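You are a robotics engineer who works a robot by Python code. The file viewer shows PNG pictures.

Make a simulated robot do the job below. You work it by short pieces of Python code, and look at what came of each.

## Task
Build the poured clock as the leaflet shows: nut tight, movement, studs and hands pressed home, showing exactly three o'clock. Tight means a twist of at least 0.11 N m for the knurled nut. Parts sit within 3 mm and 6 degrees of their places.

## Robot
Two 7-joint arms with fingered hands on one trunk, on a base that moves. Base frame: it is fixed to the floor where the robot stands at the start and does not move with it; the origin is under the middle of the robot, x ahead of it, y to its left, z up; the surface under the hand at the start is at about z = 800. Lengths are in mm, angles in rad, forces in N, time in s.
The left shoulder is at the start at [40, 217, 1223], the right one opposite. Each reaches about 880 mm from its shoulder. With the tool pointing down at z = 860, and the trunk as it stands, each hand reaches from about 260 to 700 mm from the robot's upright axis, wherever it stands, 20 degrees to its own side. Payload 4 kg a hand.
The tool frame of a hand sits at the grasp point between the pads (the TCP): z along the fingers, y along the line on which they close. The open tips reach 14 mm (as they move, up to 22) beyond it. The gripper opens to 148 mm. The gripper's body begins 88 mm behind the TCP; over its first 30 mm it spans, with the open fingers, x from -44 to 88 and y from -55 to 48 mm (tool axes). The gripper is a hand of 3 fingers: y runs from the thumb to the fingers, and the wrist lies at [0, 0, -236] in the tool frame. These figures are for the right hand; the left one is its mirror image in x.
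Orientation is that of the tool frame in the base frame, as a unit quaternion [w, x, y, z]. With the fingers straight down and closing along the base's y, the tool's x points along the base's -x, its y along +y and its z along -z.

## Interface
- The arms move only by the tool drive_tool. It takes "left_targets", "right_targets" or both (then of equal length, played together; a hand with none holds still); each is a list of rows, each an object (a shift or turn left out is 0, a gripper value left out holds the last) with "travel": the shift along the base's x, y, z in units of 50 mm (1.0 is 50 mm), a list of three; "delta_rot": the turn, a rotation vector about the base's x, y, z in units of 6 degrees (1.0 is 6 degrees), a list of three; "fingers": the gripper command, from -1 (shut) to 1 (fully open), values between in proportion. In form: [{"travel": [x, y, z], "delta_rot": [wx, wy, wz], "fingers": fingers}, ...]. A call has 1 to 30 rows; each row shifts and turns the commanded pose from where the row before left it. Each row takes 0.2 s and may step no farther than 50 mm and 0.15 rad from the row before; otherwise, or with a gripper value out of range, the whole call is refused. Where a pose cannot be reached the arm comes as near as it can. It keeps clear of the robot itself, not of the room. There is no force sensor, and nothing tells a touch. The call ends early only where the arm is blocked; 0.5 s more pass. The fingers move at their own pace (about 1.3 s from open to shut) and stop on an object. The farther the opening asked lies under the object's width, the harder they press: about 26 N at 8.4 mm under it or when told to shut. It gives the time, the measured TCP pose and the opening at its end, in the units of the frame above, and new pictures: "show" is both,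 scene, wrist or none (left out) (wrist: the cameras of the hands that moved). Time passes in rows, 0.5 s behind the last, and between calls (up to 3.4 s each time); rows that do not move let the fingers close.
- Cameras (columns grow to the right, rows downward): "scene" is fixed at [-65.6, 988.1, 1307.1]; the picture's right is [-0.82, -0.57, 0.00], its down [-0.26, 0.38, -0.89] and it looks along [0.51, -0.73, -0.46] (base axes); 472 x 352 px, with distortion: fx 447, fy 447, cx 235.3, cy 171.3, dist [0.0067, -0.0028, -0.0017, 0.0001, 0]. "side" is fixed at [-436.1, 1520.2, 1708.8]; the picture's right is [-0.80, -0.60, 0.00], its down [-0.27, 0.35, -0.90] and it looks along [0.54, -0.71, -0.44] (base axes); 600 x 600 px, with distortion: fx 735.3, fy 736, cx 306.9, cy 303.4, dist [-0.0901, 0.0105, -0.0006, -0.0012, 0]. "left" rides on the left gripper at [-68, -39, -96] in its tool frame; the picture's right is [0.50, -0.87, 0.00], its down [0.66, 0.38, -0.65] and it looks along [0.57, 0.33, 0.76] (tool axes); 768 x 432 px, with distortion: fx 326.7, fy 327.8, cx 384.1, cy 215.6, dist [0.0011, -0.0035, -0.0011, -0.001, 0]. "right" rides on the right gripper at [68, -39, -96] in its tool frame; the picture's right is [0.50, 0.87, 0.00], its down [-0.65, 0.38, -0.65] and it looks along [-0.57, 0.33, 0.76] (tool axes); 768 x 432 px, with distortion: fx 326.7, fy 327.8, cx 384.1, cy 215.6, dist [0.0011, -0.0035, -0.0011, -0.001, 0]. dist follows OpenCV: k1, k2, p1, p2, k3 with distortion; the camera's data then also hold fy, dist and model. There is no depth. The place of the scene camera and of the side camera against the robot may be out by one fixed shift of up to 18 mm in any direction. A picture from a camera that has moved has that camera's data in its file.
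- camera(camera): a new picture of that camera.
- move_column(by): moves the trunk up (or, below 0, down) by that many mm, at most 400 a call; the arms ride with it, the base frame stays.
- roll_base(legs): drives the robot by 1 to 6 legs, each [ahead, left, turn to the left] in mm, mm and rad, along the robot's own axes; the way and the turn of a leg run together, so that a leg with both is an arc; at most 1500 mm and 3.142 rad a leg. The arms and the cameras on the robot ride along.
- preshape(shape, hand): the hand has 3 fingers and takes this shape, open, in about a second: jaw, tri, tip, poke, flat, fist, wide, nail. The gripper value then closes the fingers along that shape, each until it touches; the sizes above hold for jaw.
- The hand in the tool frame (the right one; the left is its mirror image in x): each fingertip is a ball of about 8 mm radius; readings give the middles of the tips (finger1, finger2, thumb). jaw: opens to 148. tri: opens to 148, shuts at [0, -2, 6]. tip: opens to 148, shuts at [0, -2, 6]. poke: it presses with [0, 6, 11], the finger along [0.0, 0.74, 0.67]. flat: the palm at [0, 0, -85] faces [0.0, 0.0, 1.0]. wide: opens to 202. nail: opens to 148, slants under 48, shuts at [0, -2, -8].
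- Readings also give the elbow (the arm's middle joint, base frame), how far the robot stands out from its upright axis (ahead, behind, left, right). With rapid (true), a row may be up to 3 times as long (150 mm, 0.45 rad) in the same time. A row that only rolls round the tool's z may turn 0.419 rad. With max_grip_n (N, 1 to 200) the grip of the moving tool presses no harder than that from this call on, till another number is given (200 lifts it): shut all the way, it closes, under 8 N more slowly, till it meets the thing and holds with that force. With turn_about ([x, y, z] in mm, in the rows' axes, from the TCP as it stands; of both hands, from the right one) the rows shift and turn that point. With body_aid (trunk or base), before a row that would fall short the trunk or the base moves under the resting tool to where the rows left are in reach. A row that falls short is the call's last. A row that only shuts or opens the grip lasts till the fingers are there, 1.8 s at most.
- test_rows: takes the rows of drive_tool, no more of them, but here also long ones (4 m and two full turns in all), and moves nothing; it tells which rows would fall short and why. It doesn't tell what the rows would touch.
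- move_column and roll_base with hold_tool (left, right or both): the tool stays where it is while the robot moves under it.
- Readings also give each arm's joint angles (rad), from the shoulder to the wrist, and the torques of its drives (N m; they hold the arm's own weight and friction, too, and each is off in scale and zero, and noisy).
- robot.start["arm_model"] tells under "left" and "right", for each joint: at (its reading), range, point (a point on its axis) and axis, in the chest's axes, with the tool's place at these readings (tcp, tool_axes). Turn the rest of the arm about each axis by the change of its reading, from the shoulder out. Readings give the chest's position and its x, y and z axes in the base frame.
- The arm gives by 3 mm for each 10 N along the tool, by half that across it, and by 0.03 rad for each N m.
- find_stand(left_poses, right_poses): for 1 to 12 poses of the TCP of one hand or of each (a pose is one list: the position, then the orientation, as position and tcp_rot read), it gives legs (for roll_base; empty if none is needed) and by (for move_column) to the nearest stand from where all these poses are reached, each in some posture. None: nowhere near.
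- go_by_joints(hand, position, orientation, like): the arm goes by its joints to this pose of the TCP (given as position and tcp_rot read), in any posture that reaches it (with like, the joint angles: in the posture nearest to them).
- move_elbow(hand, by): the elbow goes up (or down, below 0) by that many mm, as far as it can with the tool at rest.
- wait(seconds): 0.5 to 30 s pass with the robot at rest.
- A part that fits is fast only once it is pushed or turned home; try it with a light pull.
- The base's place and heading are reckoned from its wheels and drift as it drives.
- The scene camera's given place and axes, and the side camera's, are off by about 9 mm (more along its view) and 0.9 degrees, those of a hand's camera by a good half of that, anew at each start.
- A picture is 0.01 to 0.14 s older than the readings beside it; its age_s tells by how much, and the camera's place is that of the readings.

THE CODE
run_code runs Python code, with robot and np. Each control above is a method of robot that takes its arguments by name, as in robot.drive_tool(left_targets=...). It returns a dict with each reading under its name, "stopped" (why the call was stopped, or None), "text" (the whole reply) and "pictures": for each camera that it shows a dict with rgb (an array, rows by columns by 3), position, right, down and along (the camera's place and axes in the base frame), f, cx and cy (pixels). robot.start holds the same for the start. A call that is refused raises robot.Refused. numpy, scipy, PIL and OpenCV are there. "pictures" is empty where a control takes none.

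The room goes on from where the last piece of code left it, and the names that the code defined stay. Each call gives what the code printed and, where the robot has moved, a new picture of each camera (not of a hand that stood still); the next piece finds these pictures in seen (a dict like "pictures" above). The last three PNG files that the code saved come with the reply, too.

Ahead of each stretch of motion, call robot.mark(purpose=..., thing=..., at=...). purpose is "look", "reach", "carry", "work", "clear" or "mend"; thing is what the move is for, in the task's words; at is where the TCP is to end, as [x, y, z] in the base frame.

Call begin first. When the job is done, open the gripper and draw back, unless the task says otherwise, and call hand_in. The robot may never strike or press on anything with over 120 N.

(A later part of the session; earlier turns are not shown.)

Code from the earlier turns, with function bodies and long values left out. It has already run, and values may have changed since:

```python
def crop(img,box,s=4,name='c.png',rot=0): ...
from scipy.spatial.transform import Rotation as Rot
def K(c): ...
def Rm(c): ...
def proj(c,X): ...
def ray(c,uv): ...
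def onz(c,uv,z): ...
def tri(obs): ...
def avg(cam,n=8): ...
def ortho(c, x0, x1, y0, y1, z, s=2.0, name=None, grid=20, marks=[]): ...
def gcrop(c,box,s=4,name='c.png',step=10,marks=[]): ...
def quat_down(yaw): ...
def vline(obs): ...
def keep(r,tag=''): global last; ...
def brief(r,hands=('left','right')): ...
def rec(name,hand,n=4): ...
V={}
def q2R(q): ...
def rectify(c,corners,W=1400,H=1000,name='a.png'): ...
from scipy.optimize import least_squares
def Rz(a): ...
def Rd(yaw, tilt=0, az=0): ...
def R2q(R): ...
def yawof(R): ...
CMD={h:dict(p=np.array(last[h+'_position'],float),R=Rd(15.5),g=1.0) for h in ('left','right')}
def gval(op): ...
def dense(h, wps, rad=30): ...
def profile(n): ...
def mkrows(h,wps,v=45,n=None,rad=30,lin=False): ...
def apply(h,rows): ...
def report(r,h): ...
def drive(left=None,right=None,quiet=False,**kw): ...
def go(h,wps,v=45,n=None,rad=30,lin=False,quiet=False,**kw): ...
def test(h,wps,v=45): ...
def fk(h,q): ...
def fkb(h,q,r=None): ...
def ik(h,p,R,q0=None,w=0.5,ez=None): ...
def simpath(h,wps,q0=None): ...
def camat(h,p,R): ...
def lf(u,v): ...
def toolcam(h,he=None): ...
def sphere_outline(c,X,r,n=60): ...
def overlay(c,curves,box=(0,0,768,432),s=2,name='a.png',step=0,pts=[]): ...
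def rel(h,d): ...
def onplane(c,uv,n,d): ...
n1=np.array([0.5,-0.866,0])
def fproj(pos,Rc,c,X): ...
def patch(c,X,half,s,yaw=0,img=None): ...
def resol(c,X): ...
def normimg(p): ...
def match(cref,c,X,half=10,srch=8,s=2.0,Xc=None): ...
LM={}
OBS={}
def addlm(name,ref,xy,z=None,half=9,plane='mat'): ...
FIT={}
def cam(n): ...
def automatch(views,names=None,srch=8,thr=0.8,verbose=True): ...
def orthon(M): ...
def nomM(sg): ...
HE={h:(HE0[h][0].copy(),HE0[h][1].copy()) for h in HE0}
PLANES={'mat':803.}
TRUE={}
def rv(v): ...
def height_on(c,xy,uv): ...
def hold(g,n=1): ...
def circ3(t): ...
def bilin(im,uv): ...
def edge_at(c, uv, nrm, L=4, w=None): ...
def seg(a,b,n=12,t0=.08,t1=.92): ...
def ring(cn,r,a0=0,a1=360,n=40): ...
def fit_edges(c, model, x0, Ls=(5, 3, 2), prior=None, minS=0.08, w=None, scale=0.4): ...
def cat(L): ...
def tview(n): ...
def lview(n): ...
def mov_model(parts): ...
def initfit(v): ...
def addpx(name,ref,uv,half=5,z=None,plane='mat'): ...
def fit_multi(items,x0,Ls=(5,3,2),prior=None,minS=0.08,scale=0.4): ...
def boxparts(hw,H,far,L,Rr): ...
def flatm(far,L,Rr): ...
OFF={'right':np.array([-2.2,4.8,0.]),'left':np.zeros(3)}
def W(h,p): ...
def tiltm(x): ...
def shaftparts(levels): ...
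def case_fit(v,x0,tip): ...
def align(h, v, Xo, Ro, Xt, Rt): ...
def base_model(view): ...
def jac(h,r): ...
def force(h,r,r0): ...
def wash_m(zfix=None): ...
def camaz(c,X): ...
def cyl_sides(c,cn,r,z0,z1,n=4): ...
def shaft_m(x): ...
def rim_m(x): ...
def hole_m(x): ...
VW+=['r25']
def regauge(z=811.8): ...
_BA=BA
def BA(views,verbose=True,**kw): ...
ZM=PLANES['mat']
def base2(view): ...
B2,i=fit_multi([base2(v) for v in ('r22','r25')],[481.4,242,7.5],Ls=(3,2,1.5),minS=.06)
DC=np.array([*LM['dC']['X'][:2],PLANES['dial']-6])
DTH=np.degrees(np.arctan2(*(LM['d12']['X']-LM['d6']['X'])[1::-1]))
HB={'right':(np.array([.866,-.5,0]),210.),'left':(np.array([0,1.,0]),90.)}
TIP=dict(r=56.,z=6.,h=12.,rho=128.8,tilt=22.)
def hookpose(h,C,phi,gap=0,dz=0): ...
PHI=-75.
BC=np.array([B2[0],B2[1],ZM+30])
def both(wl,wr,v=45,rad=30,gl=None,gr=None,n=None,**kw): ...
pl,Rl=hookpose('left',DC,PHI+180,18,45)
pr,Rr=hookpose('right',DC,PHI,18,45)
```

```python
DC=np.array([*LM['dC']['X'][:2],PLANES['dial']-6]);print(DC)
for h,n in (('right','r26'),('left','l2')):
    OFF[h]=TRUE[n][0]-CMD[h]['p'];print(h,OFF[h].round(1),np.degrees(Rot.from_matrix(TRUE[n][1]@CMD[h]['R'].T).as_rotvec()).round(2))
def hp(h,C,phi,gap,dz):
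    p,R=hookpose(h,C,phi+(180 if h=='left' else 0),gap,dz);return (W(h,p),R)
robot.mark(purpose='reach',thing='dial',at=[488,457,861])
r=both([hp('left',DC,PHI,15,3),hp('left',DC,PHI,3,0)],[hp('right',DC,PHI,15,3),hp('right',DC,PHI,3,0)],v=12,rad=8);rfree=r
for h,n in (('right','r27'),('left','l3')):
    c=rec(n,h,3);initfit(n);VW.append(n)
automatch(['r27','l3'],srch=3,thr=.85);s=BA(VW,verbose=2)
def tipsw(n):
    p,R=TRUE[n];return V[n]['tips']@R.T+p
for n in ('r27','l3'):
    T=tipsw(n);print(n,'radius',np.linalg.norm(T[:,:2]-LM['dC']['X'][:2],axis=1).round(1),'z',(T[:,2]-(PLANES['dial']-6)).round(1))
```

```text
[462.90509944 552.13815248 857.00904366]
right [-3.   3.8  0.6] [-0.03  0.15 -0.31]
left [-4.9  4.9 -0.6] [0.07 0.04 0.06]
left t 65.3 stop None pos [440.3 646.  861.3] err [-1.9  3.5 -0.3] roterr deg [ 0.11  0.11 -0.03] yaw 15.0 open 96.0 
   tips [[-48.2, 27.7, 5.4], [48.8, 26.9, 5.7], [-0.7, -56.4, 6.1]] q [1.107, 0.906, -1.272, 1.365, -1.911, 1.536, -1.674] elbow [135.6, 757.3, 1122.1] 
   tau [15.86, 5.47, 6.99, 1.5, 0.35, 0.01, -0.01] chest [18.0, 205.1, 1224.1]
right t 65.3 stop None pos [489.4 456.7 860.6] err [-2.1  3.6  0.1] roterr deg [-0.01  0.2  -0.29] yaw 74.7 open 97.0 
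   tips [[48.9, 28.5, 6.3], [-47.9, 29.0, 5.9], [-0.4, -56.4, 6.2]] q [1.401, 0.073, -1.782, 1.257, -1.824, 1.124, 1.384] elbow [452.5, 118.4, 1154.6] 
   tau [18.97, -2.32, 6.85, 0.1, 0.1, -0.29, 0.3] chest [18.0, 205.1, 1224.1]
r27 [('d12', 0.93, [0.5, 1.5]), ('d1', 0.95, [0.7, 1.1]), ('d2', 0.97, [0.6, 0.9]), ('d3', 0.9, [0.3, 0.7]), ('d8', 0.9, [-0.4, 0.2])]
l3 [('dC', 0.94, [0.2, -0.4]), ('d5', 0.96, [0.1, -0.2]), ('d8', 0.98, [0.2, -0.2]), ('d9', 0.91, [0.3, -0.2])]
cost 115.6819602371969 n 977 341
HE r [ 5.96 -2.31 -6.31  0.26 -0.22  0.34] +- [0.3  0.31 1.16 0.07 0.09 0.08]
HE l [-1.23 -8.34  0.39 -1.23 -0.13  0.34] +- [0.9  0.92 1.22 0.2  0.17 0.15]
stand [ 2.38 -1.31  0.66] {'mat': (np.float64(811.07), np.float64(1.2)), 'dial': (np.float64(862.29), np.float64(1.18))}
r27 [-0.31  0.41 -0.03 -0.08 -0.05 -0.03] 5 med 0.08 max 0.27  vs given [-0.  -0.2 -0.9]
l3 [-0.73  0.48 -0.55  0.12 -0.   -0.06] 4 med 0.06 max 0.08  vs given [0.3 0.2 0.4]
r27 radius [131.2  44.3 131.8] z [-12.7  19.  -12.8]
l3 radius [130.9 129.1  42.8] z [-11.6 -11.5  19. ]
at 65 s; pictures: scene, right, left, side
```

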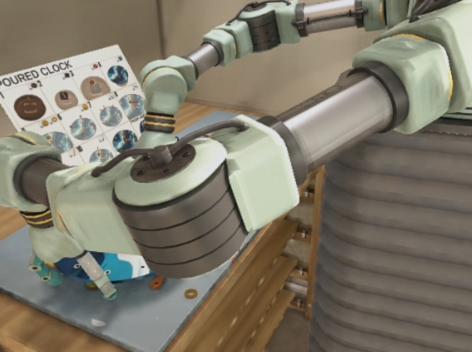

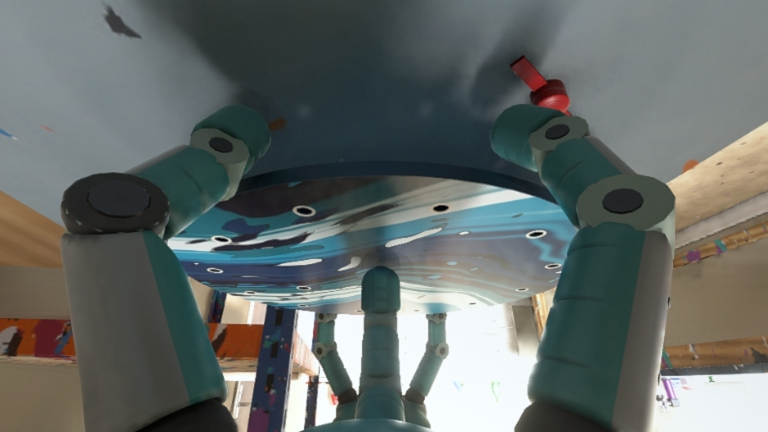

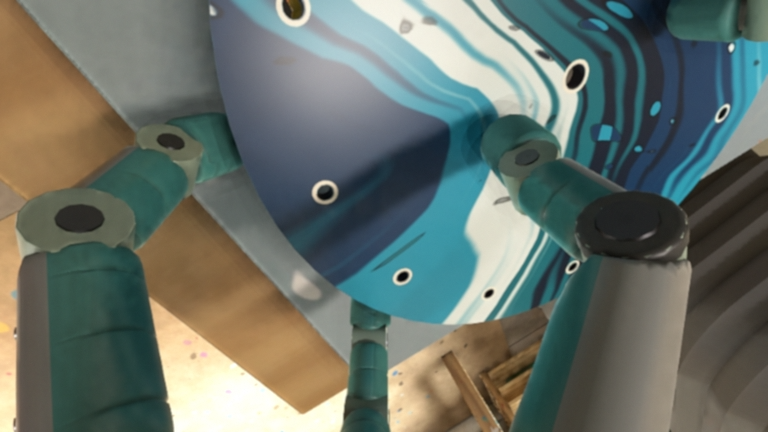

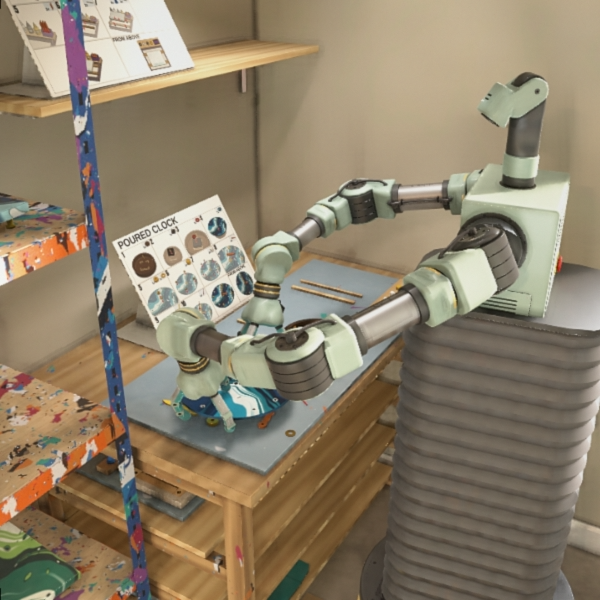

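```python
def ev(a): return np.array([np.cos(np.radians(a)),np.sin(np.radians(a)),0])
robot.mark(purpose='reach',thing='dial',at=[487,463,861])
r=both([(rel('left',ev(PHI)*4.7+[-0.8,0,-.6]),)],[(rel('right',-ev(PHI)*6.2+[0,0,.6]),)],v=2)
print('force L',force('left',r,rfree),'R',force('right',r,rfree))
for h,n in (('right','r28'),('left','l4')):
    c=rec(n,h,3);initfit(n)
for n in ('r28','l4'):
    T=tipsw(n);print(n,'radius',np.linalg.norm(T[:,:2]-LM['dC']['X'][:2],axis=1).round(1),'z',(T[:,2]-(PLANES['dial']-6)).round(1))
```

```text
left t 67.5 stop None pos [439.4 642.5 859. ] err [-3.3  4.6 -2. ] roterr deg [0.13 0.03 0.11] yaw 15.1 open 96.4 
   tips [[-48.2, 27.7, 5.4], [49.3, 27.7, 6.1], [-0.7, -56.4, 6.1]] q [1.105, 0.908, -1.272, 1.381, -1.915, 1.531, -1.658] elbow [135.6, 757.3, 1122.1] 
   tau [15.33, 5.43, 7.17, 1.57, 0.37, -0.16, -0.02] chest [18.1, 205.1, 1224.1]
right t 67.5 stop None pos [485.5 463.5 860.6] err [-4.4  4.4 -0.5] roterr deg [-0.01  0.2  -0.29] yaw 74.7 open 97.2 
   tips [[48.9, 28.5, 6.3], [-47.9, 29.0, 5.9], [-0.4, -56.4, 6.2]] q [1.401, 0.054, -1.78, 1.241, -1.822, 1.126, 1.386] elbow [450.4, 122.5, 1157.4] 
   tau [18.99, -2.55, 7.05, 0.04, 0.22, -0.31, 0.21] chest [18.1, 205.1, 1224.1]
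force L [ 0.9 -0.3 -0.6] R [-0.3  0.1  0.4]
r28 radius [124.6  36.9 124.7] z [-11.9  19.9 -11.9]
l4 radius [127.2 127.2  39.3] z [-12.8 -13.4  17.8]
at 68 s; pictures: scene, right, left, side
```

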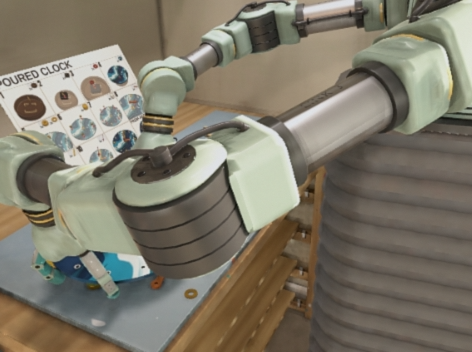

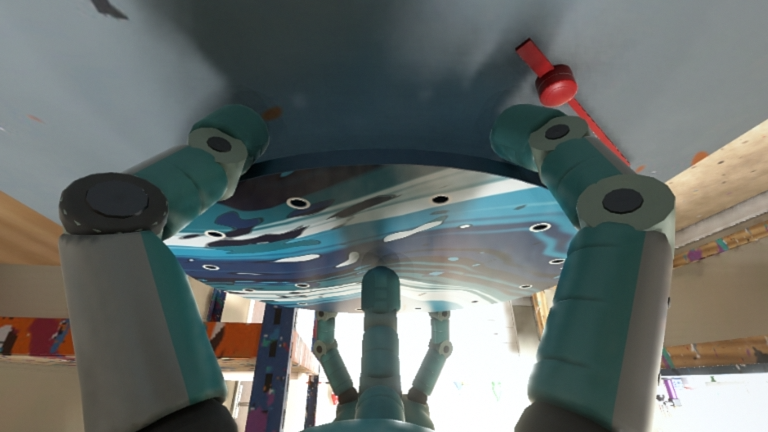

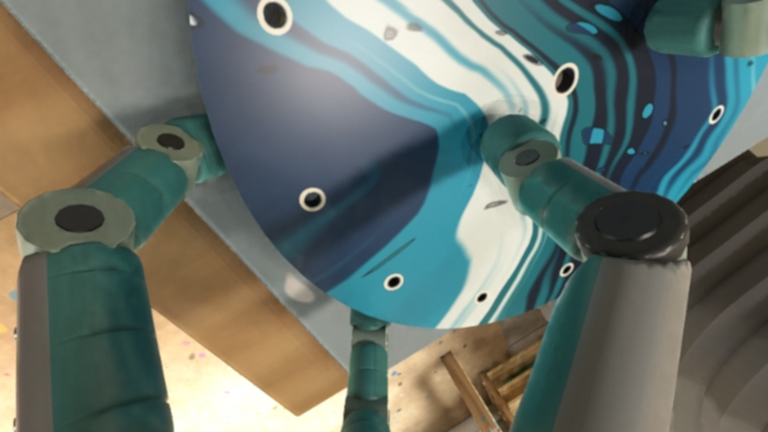

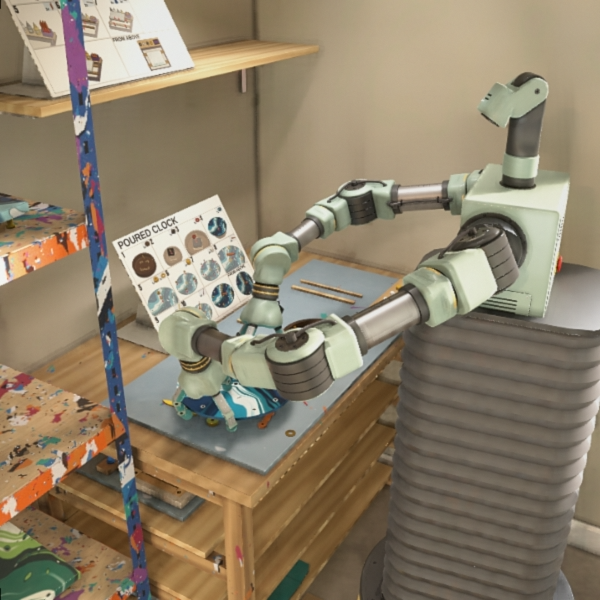

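```python
gcrop(V['r28'],(170,90,330,230),7,'a.png',10)
gcrop(V['l4'],(120,90,420,350),4.5,'b.png',10)
tr=toolcam('right');tl=toolcam('left')
print('thumb distal',onplane(tr,(221.5,145),np.array([1.,0,0]),9).round(1),'prox',onplane(tr,(119,201),np.array([1.,0,0]),10).round(1))
a=onplane(tr,(557,131.5),n1,9);b=onplane(tr,(622,201),n1,10);e=np.array([.866,.5,0]);print('f1',a@e,a[2],b@e,b[2])
automatch(['r28','l4'],srch=4,thr=.85)
```

```text
thumb distal [  9.  -58.7 -16.3] prox [ 10.  -67.5 -49.5]
f1 65.94504696416132 -13.955372420742577 66.39512141011335 -48.17291387723659
r28 [('d2', 0.96, [-0.3, 3.0]), ('d3', 0.91, [0.0, 2.3]), ('d8', 0.9, [-2.6, 2.2])]
l4 [('dC', 0.94, [0.1, 2.5]), ('d5', 0.96, [1.6, 3.1]), ('d7', 0.86, [1.4, 1.6]), ('d8', 0.98, [0.7, 1.3]), ('d9', 0.91, [-0.0, 1.1])]
at 68 s; pictures: a.png, b.png
```

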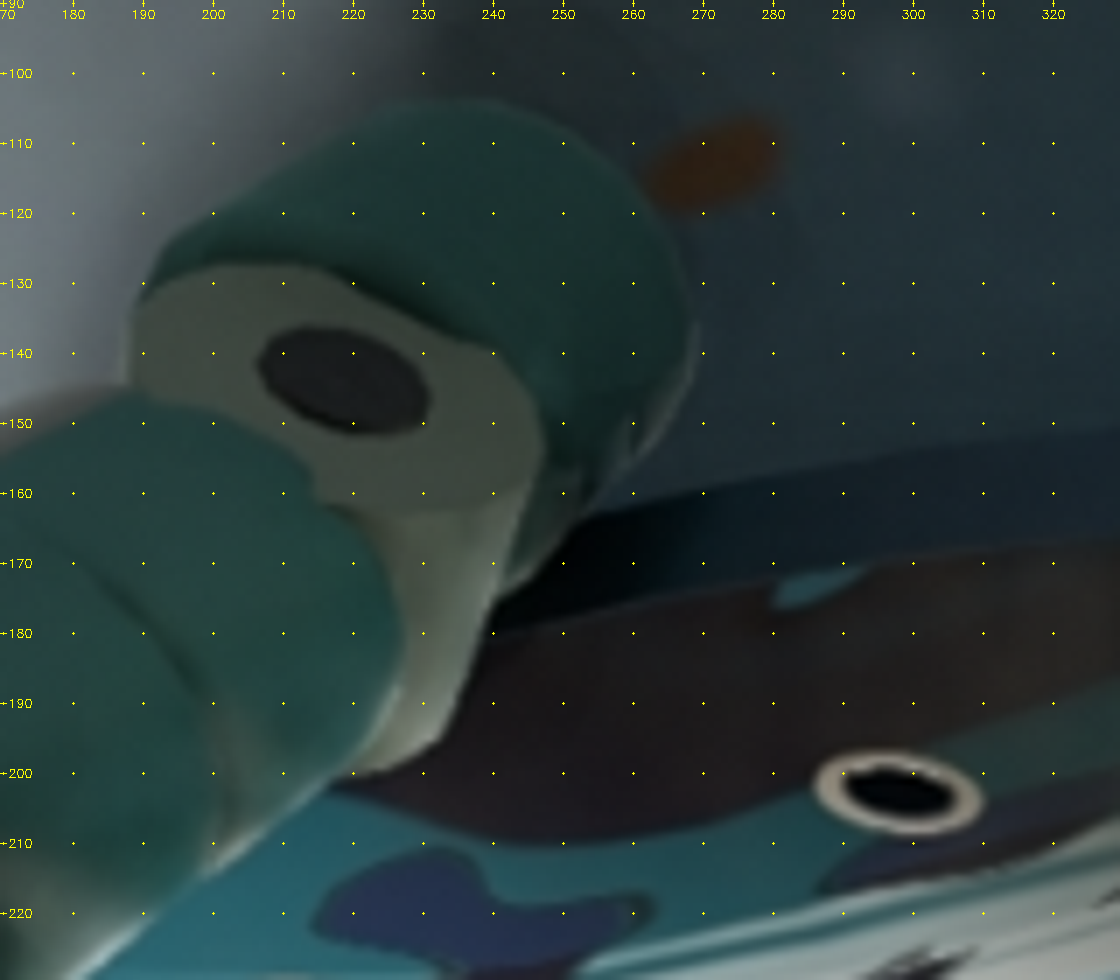

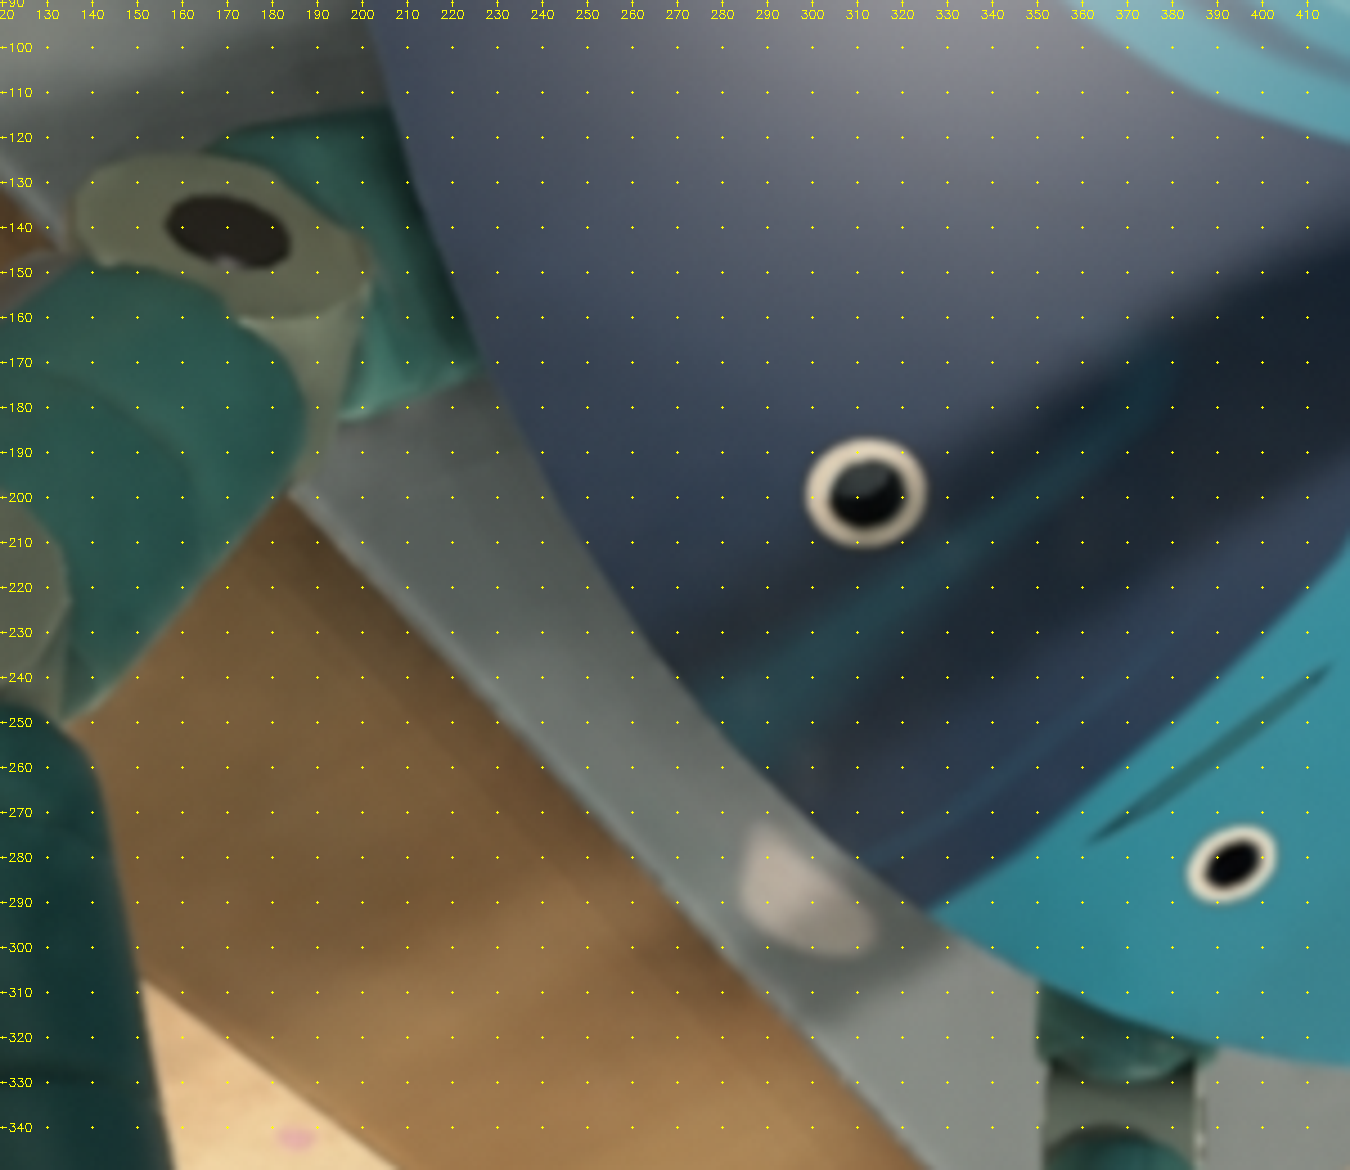

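```python
for k in [k for k in OBS if k[0] in('r28','l4')]: OBS.pop(k)
r=both([(rel('left',ev(PHI)*3.0),)],[(rel('right',-ev(PHI)*2.5),)],v=1.5)
print('force L',force('left',r,rfree),'R',force('right',r,rfree))
robot.mark(purpose='carry',thing='dial',at=[487,465,873])
r=both([(rel('left',[0,0,12]),)],[(rel('right',[0,0,12]),)],v=4)
print('force L',force('left',r,rfree),'R',force('right',r,rfree))
for h,n in (('right','r29'),('left','l5')):
    c=rec(n,h,3);initfit(n)
```

```text
left t 68.5 stop None pos [440.5 639.8 860.5] err [-2.9  4.7 -0.5] roterr deg [0.24 0.15 0.07] yaw 15.1 open 97.6 
   tips [[-48.2, 27.7, 5.4], [48.7, 29.5, 6.0], [-0.7, -56.4, 6.1]] q [1.105, 0.904, -1.272, 1.384, -1.918, 1.529, -1.649] elbow [136.3, 755.7, 1119.4] 
   tau [16.83, 3.69, 7.53, 1.99, 0.64, -0.11, -0.01] chest [18.1, 205.2, 1224.1]
right t 68.5 stop None pos [487.3 465.5 861.7] err [-1.9  4.   0.6] roterr deg [-0.13  0.17 -0.52] yaw 74.4 open 97.6 
   tips [[48.9, 28.5, 6.3], [-47.9, 29.0, 5.9], [0.1, -56.2, 7.4]] q [1.401, 0.049, -1.78, 1.234, -1.822, 1.127, 1.386] elbow [445.9, 123.8, 1155.2] 
   tau [19.13, -3.31, 7.16, 0.57, 0.33, -0.52, 0.23] chest [18.1, 205.2, 1224.1]
force L [ 1.4 -1.6  0.5] R [-0.8  1.6  0. ]
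left t 70.0 stop None pos [440.  639.5 872. ] err [-3.4  4.4 -1. ] roterr deg [ 0.11  0.11 -0.03] yaw 15.0 open 96.9 
   tips [[-49.7, 28.0, 6.2], [47.4, 28.4, 5.7], [-0.7, -56.4, 6.1]] q [1.124, 0.915, -1.272, 1.405, -1.918, 1.55, -1.642] elbow [134.0, 757.8, 1126.3] 
   tau [16.88, 4.0, 7.54, 1.46, 0.7, -0.11, -0.03] chest [18.2, 205.3, 1224.1]
right t 70.0 stop None pos [487.1 464.7 874.8] err [-2.1  3.2  1.7] roterr deg [-0.09  0.32 -0.42] yaw 74.5 open 97.4 
   tips [[48.9, 28.5, 6.3], [-47.9, 29.0, 5.9], [0.0, -55.5, 5.9]] q [1.424, 0.058, -1.773, 1.255, -1.817, 1.143, 1.391] elbow [450.5, 126.2, 1163.6] 
   tau [19.75, -3.13, 7.44, 0.33, 0.32, -0.52, 0.2] chest [18.2, 205.3, 1224.1]
force L [ 1.2 -1.3  0.9] R [-0.6  1.1  1.2]
at 70 s; pictures: scene, right, left, side
```

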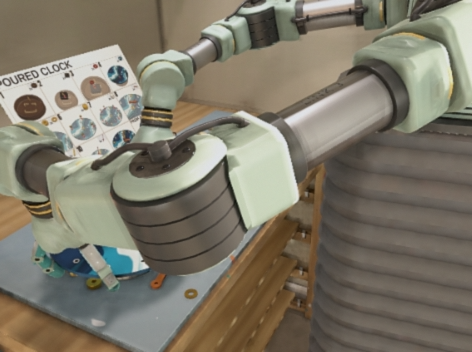

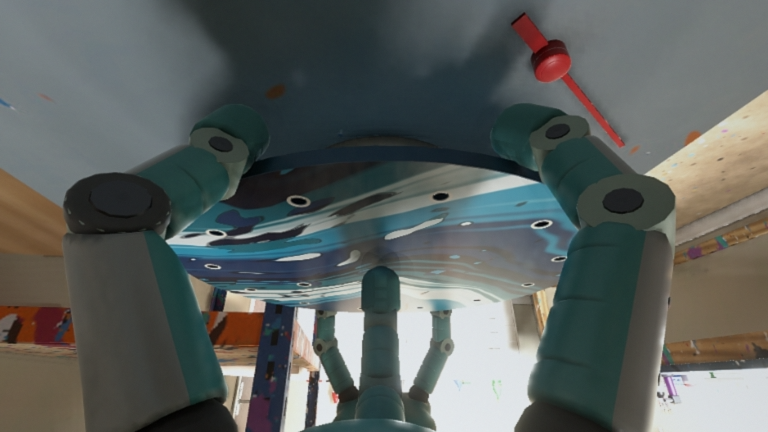

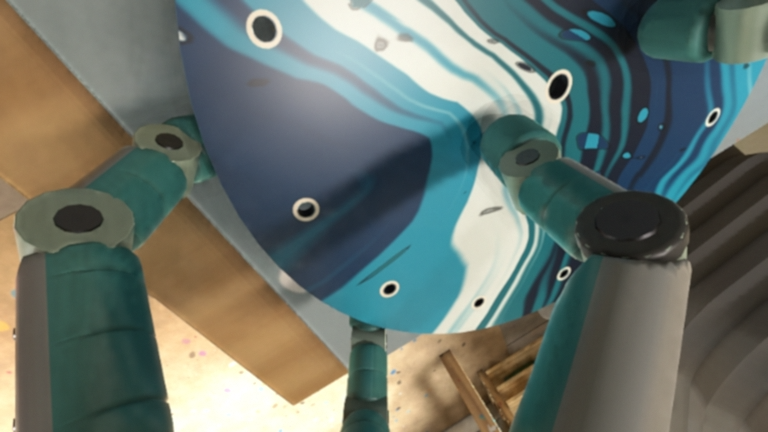

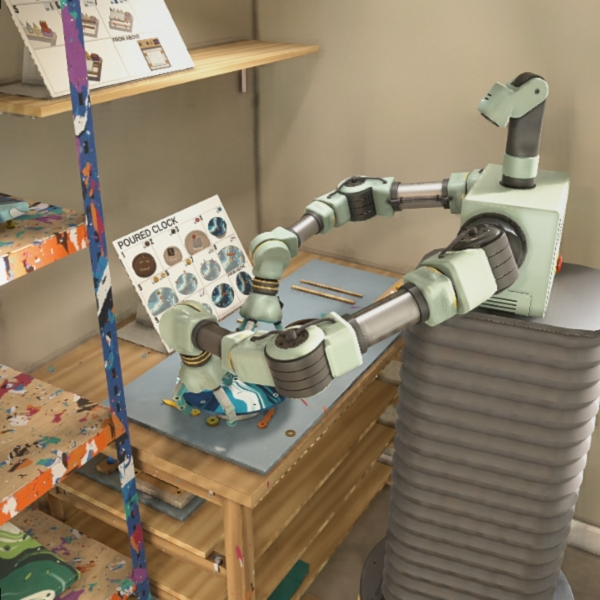

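```python
HOLE={k:105*ev(-30*k) for k in range(1,13)};HOLE['C']=np.zeros(3);HOLE['L']=np.array([60.,0,0])
def dial_T(x): return np.array(x[:3]),Rz(x[5])@rv(np.radians([x[3],x[4],0]))
def dial_model(keys,rimarcs=(),rad=None,n=12):
    def m(x):
        rd=rad or dict(h=x[6],C=x[7],L=x[7]-.7)
        L=[ring(HOLE[k],rd.get(k,rd['h']),0,360,n) for k in keys]+[ring((0,0,0),125,a,b,max(3,int((b-a)/4))) for a,b in rimarcs]
        P_,T_=cat(L);p,R=dial_T(x);return P_@R.T+p,T_@R.T
    return m
def pnp(items,x0):
    f=lambda x: np.concatenate([proj(c,dial_T(x)[0]+dial_T(x)[1]@HOLE[k])[0]-uv for c,k,uv in items])
    s=least_squares(f,x0,loss='soft_l1');return s.x,np.abs(s.fun).max()
x0=[463,554,876,0,0,31.7]
x,e=pnp([(cam('l5'),10,(305.5,208.5)),(cam('l5'),11,(264.5,28.5)),(cam('l5'),9,(389.5,288.5)),(cam('l5'),8,(478.5,302)),(cam('l5'),7,(564,273)),(cam('l5'),'C',(559.5,84)),(cam('l5'),5,(712.5,117))],x0);print(x.round(2),e)
xl,i=fit_multi([(cam('l5'),dial_model([10,11,9,8,7,'C',5]))],np.r_[x,2.8,4.5],Ls=(2,1.5));print(xl.round(2),i['med'],i['sd'].round(2))
overlay(V['l5'],i['cur'][0],(160,0,768,350),2.4,'a.png',0)
x,e=pnp([(cam('r29'),3,(298,201)),(cam('r29'),4,(440,196.5)),(cam('r29'),5,(541.5,223.5)),(cam('r29'),2,(216,233)),(cam('r29'),1,(213,266.5)),(cam('r29'),'L',(303.5,283.5))],x0);print(x.round(2),e)
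xr,i=fit_multi([(cam('r29'),dial_model([3,4,5,2,1,'L']))],np.r_[x,2.8,4.5],Ls=(2,1.5),prior=[9,9,9,9,9,9,1,.3]);print(xr.round(2),i['med'],i['sd'].round(2))
for n,x in (('l5',xl),('r29',xr)):
    p,R=dial_T(x);T=(tipsw(n)-p)@R;print(n,np.linalg.norm(T[:,:2],axis=1).round(1),T[:,2].round(1))
```

```text
[ 4.6198e+02  5.5335e+02  8.7496e+02  1.0000e-01 -2.0000e-02  3.3130e+01] 1.992888039186738
[ 4.6192e+02  5.5354e+02  8.7493e+02 -8.0000e-02 -2.6000e-01  3.3130e+01
  2.6900e+00  4.1000e+00] 0.3792835549670484 [0.08 0.05 0.12 0.09 0.08 0.04 0.04 0.08]
[ 4.6162e+02  5.5288e+02  8.7577e+02 -1.6000e-01  2.0000e-02  3.3300e+01] 0.6278988249498525
[ 4.6176e+02  5.5314e+02  8.7598e+02  4.0000e-02 -6.0000e-02  3.3140e+01
  2.4500e+00  3.8500e+00] 0.2853342618689645 [0.13 0.23 0.17 0.1  0.08 0.1  0.06 0.2 ]
l5 [123.2 122.5  34.3] [-19.4 -18.5  12.4]
r29 [125.  38. 126.] [-17.1  14.4 -17.2]
at 70 s; pictures: a.png
```

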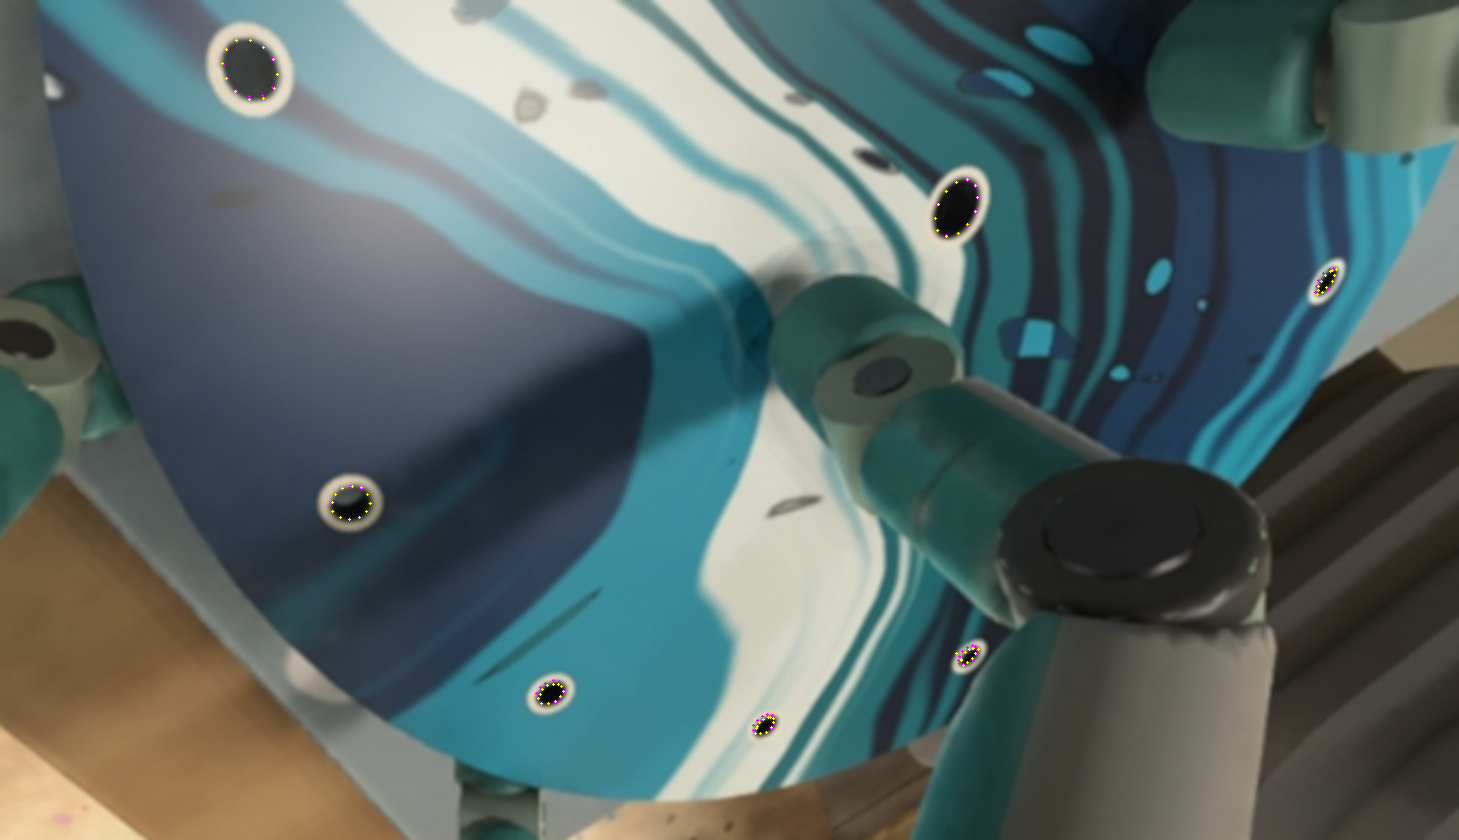

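```python
def carry_dial(x_now,wps,v=22,rad=30,squeeze=0,n=None,**kw):
    # wps: list of (centre of top face, R); both hands ride rigidly
    p0,R0d=dial_T(x_now);CMD['dial']=dict(p=p0.copy(),R=R0d,g=0)
    _,poses=mkrows('dial',wps,v,rad=rad,n=n);out={}
    for h in ('left','right'):
        loc=R0d.T@(CMD[h]['p']+OFF[h]-p0);Rl=R0d.T@CMD[h]['R'];u=loc*[1,1,0];u/=np.linalg.norm(u)
        p,R=CMD[h]['p'],CMD[h]['R'];rows=[]
        for k,(pd,Rdd,_) in enumerate(poses):
            p2=pd+Rdd@(loc-u*squeeze*min(1,(k+1)/2))-OFF[h];R2=Rdd@Rl
            rows.append(dict(travel=((p2-p)/50).tolist(),delta_rot=(Rot.from_matrix(R2@R.T).as_rotvec()/np.radians(6)).tolist()));p,R=p2,R2
        out[h]=rows
    print(len(poses),'rows');return drive(left=out['left'],right=out['right'],**kw)
xd=(xl[:6]+xr[:6])/2;xd[3:5]=0
robot.mark(purpose='carry',thing='dial',at=[467,152,886])
r=carry_dial(xd,[([463,545,908],Rz(33)),([480,262,910],Rz(9.5)),([481.45,241.9,888],Rz(8.2))],v=22,squeeze=.7)
print('force L',force('left',r,rfree),'R',force('right',r,rfree))
for h,n in (('right','r30'),('left','l6')):
    c=rec(n,h,4);initfit(n)
```

```text
18 rows
left t 74.2 stop None pos [498.3 331.2 882.1] err [-3.3  6.5 -3.5] roterr deg [0.03 0.19 0.08] yaw -9.8 open 96.9 
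   tips [[-49.7, 28.0, 6.2], [47.4, 28.4, 5.7], [-0.7, -56.4, 6.1]] q [1.229, 0.318, -1.396, 1.419, -2.063, 1.614, -1.459] elbow [292.4, 606.4, 1111.6] 
   tau [18.97, -1.28, 7.61, 1.86, 0.56, -0.34, 0.0] chest [19.4, 203.5, 1223.0]
right t 74.2 stop None pos [466.4 153.3 885.6] err [-3.2  4.6 -0.1] roterr deg [0.16 0.12 0.01] yaw 50.0 open 97.4 
   tips [[48.9, 28.5, 6.3], [-47.9, 29.0, 5.9], [0.0, -55.5, 5.9]] q [1.47, 0.942, -1.864, 2.169, -2.208, 1.087, 1.981] elbow [408.1, -185.8, 1187.2] 
   tau [12.96, -0.44, 7.44, 0.98, 0.06, -0.72, 0.15] chest [19.4, 203.5, 1223.0]
force L [ 1.8 -4.3  0.7] R [-0.3  3.8 -3.8]
at 74 s; pictures: scene, right, left, side
```

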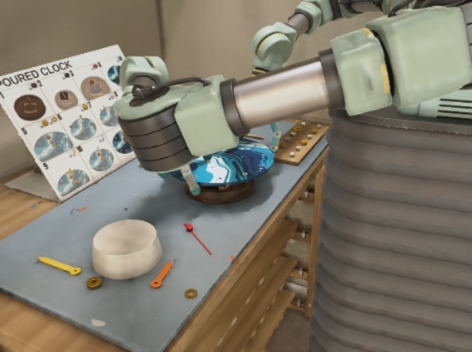

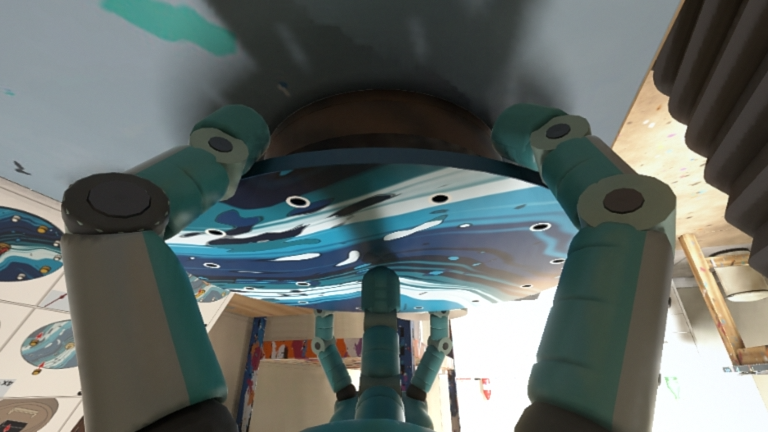

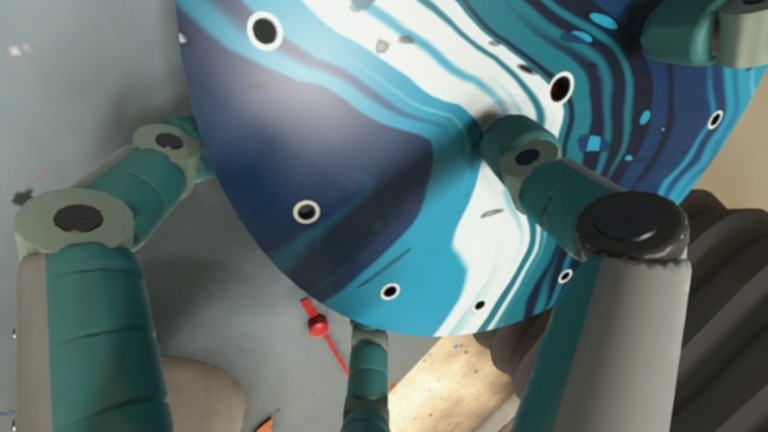

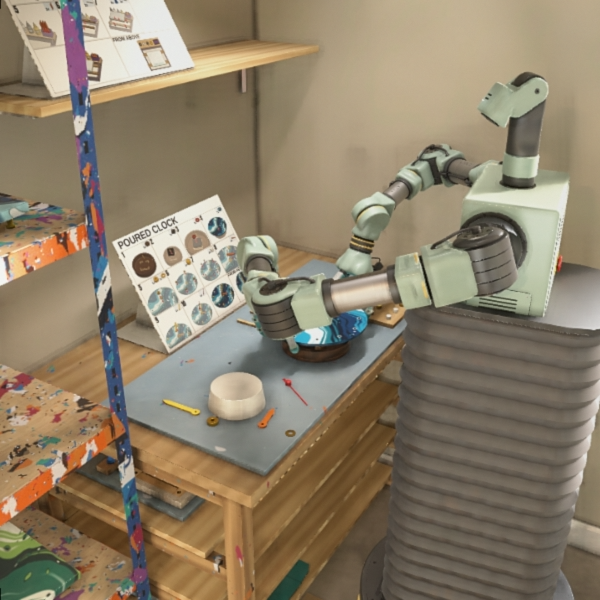

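```python
MAT=[n for n in LM if not n.startswith('d') or n=='dot1']
MAT=[n for n in MAT if n!='redw']
addpx('teal','r22',(300,358),4) if False else None
VW+=['r30','l6']
automatch(['r30','l6'],MAT,srch=4,thr=.8)
s=BA(VW,verbose=2)
def dial_fit(vl,vr,x0):
    xl,i=fit_multi([(cam(vl),dial_model([10,11,9,8,7,'C',5]))],np.r_[x0[:6],2.7,4.1],Ls=(6,3,2,1.5));print('L',xl.round(2),round(i['med'],2));cl_=i['cur'][0]
    xr,i=fit_multi([(cam(vr),dial_model([3,4,5,2,1,'L']))],np.r_[x0[:6],2.5,3.9],Ls=(4,3,2,1.5),prior=[9,9,9,9,9,9,1,.3]);print('R',xr.round(2),round(i['med'],2))
    return xl,xr,cl_,i['cur'][0]
x,e=pnp([(cam('l6'),10,(306,212)),(cam('l6'),11,(265,31)),(cam('l6'),9,(390.5,291)),(cam('l6'),8,(479.5,305)),(cam('l6'),7,(565.5,276)),(cam('l6'),'C',(561,87)),(cam('l6'),5,(715,119.5))],[481,242,888,0,0,8]);print(x.round(2),e)
xl,xr,ca,cb=dial_fit('l6','r30',x)
c=cam('r30');az=camaz(c,np.array([481,242,842.]))
bm=lambda x: cat([ring((x[0],x[1],ZM),84.65,az-45,az+45,30)])
xb,i=fit_multi([(c,bm)],[481.4,241.9],Ls=(4,2,1.5),minS=.05);print('base',xb.round(2),i['med'],i['sd'].round(2))
overlay(V['r30'],list(cb)+list(i['cur'][0]),(180,60,600,310),3.4,'a.png',0)
```

```text
r30 [('wb', 0.94, [0.4, 0.7])]
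l6 []
cost 117.31766439985644 n 1003 353
HE r [ 5.98 -2.3  -6.71  0.26 -0.21  0.34] +- [0.3  0.31 1.07 0.07 0.09 0.08]
HE l [-1.24 -8.54  0.04 -1.23 -0.12  0.34] +- [0.9  0.9  1.16 0.2  0.17 0.15]
stand [ 2.39 -1.2   0.66] {'mat': (np.float64(811.5), np.float64(1.1)), 'dial': (np.float64(862.72), np.float64(1.09))}
r30 [ 0.15 -0.47  0.19 -0.03 -0.05 -0.03] 1 med 0.06 max 0.06  vs given [-0.4 -0.2 -0.9]
l6 [-0.29 -0.03 -0.23  0.13 -0.06  0.05] 0   vs given [0.3 0.  0.2]
[4.8172e+02 2.4372e+02 8.8613e+02 9.0000e-02 2.8000e-01 8.3100e+00] 1.5714548983402068
L [4.8181e+02 2.4379e+02 8.8585e+02 7.0000e-02 2.6000e-01 8.3400e+00
 2.6700e+00 4.0300e+00] 0.43
R [4.8135e+02 2.4411e+02 8.8721e+02 7.0000e-02 3.1000e-01 8.2800e+00
 2.4000e+00 3.9000e+00] 0.26
base [481.02 242.65] 0.19097492269631924 [0.16 0.07]
at 74 s; pictures: a.png
```

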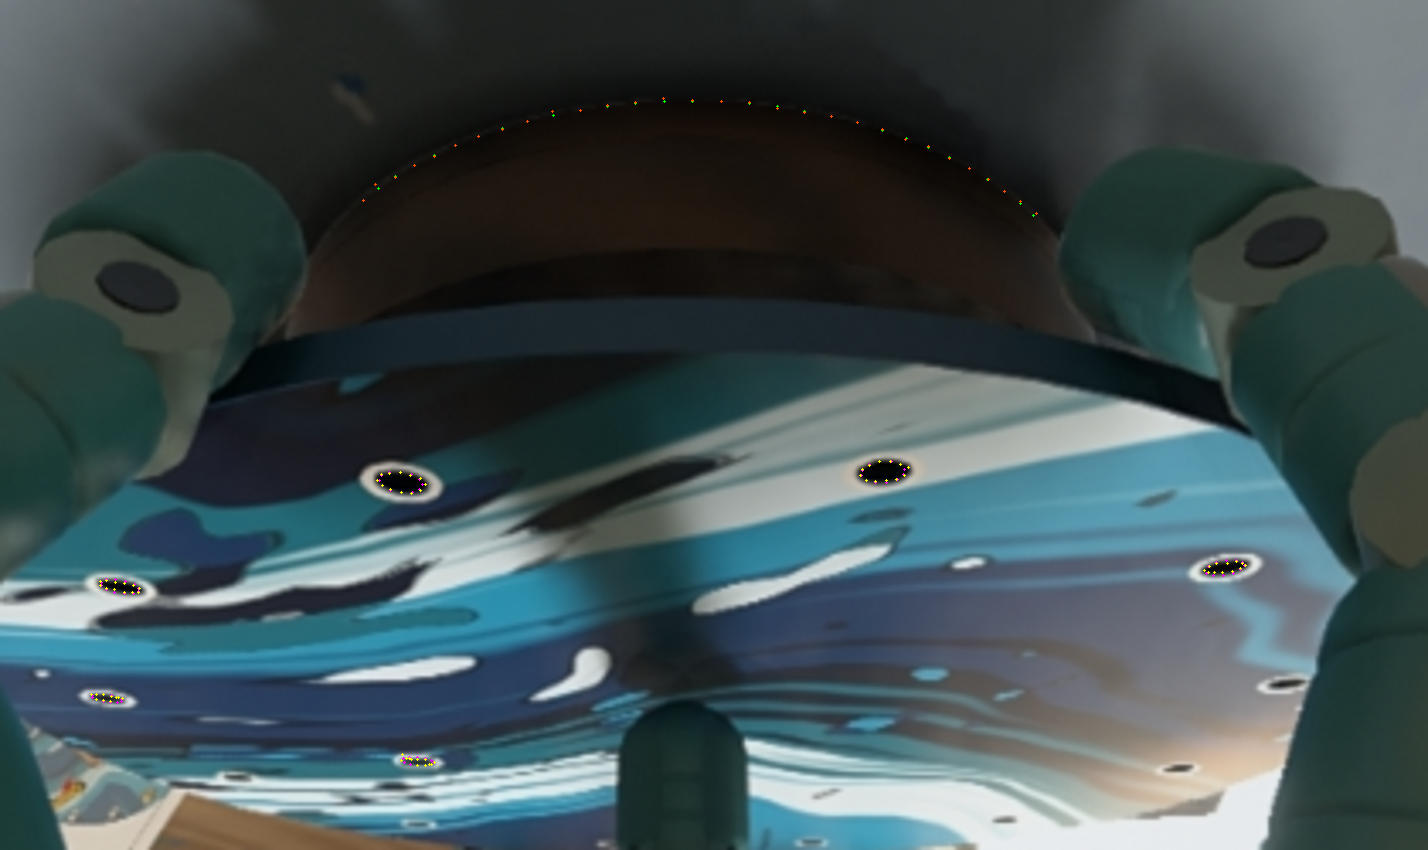

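```python
xd=np.array([481.5,244.0,886.5,0,0,8.3])
r=carry_dial(xd,[([481.3,242.2,883],Rz(8.2)),([481.3,242.2,868],Rz(8.2))],v=4,rad=2)
for h,n in (('right','r31'),('left','l7')):
    c=rec(n,h,4);initfit(n)
xl,xr,ca,cb=dial_fit('l7','r31',[481.3,242.2,867.5,0,0,8.2])
gcrop(V['l7'],(520,50,600,130),12,'a.png',10)
c=cam('r31');xb,i=fit_multi([(c,bm)],[481.4,241.9],Ls=(4,2,1.5),minS=.05);print('base',xb.round(2),i['med'],i['sd'].round(2))
```

```text
7 rows
left t 76.0 stop None pos [498.4 327.4 864.4] err [-3.2  4.6 -2.7] roterr deg [0.03 0.19 0.18] yaw -9.8 open 97.2 
   tips [[-49.7, 28.0, 6.2], [48.6, 28.0, 6.0], [-0.7, -56.4, 6.1]] q [1.201, 0.305, -1.405, 1.393, -2.072, 1.585, -1.466] elbow [290.1, 602.6, 1098.1] 
   tau [18.96, -0.34, 7.35, 2.4, 0.48, -0.33, 0.05] chest [19.4, 203.3, 1223.0]
right t 76.0 stop None pos [468.  149.7 866.5] err [-1.2  2.8 -0.7] roterr deg [0.16 0.12 0.11] yaw 50.0 open 97.3 
   tips [[48.9, 28.5, 6.3], [-47.9, 29.0, 5.9], [0.0, -55.5, 5.9]] q [1.422, 0.942, -1.868, 2.145, -2.238, 1.056, 1.981] elbow [406.4, -188.6, 1178.8] 
   tau [12.85, -0.96, 6.92, 1.08, -0.09, -0.74, 0.16] chest [19.4, 203.3, 1223.0]
L [ 4.8165e+02  2.4057e+02  8.6870e+02  6.2000e-01  4.3000e-01  6.8200e+00
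 -0.0000e+00  4.0600e+00] 0.38
R [4.8219e+02 2.4248e+02 8.6817e+02 1.4000e-01 1.0000e-02 8.2700e+00
 2.3800e+00 3.8800e+00] 0.3
base [481.85 242.71] 0.2042149120035987 [0.18 0.09]
at 76 s; pictures: scene, right, left, side, a.png
```

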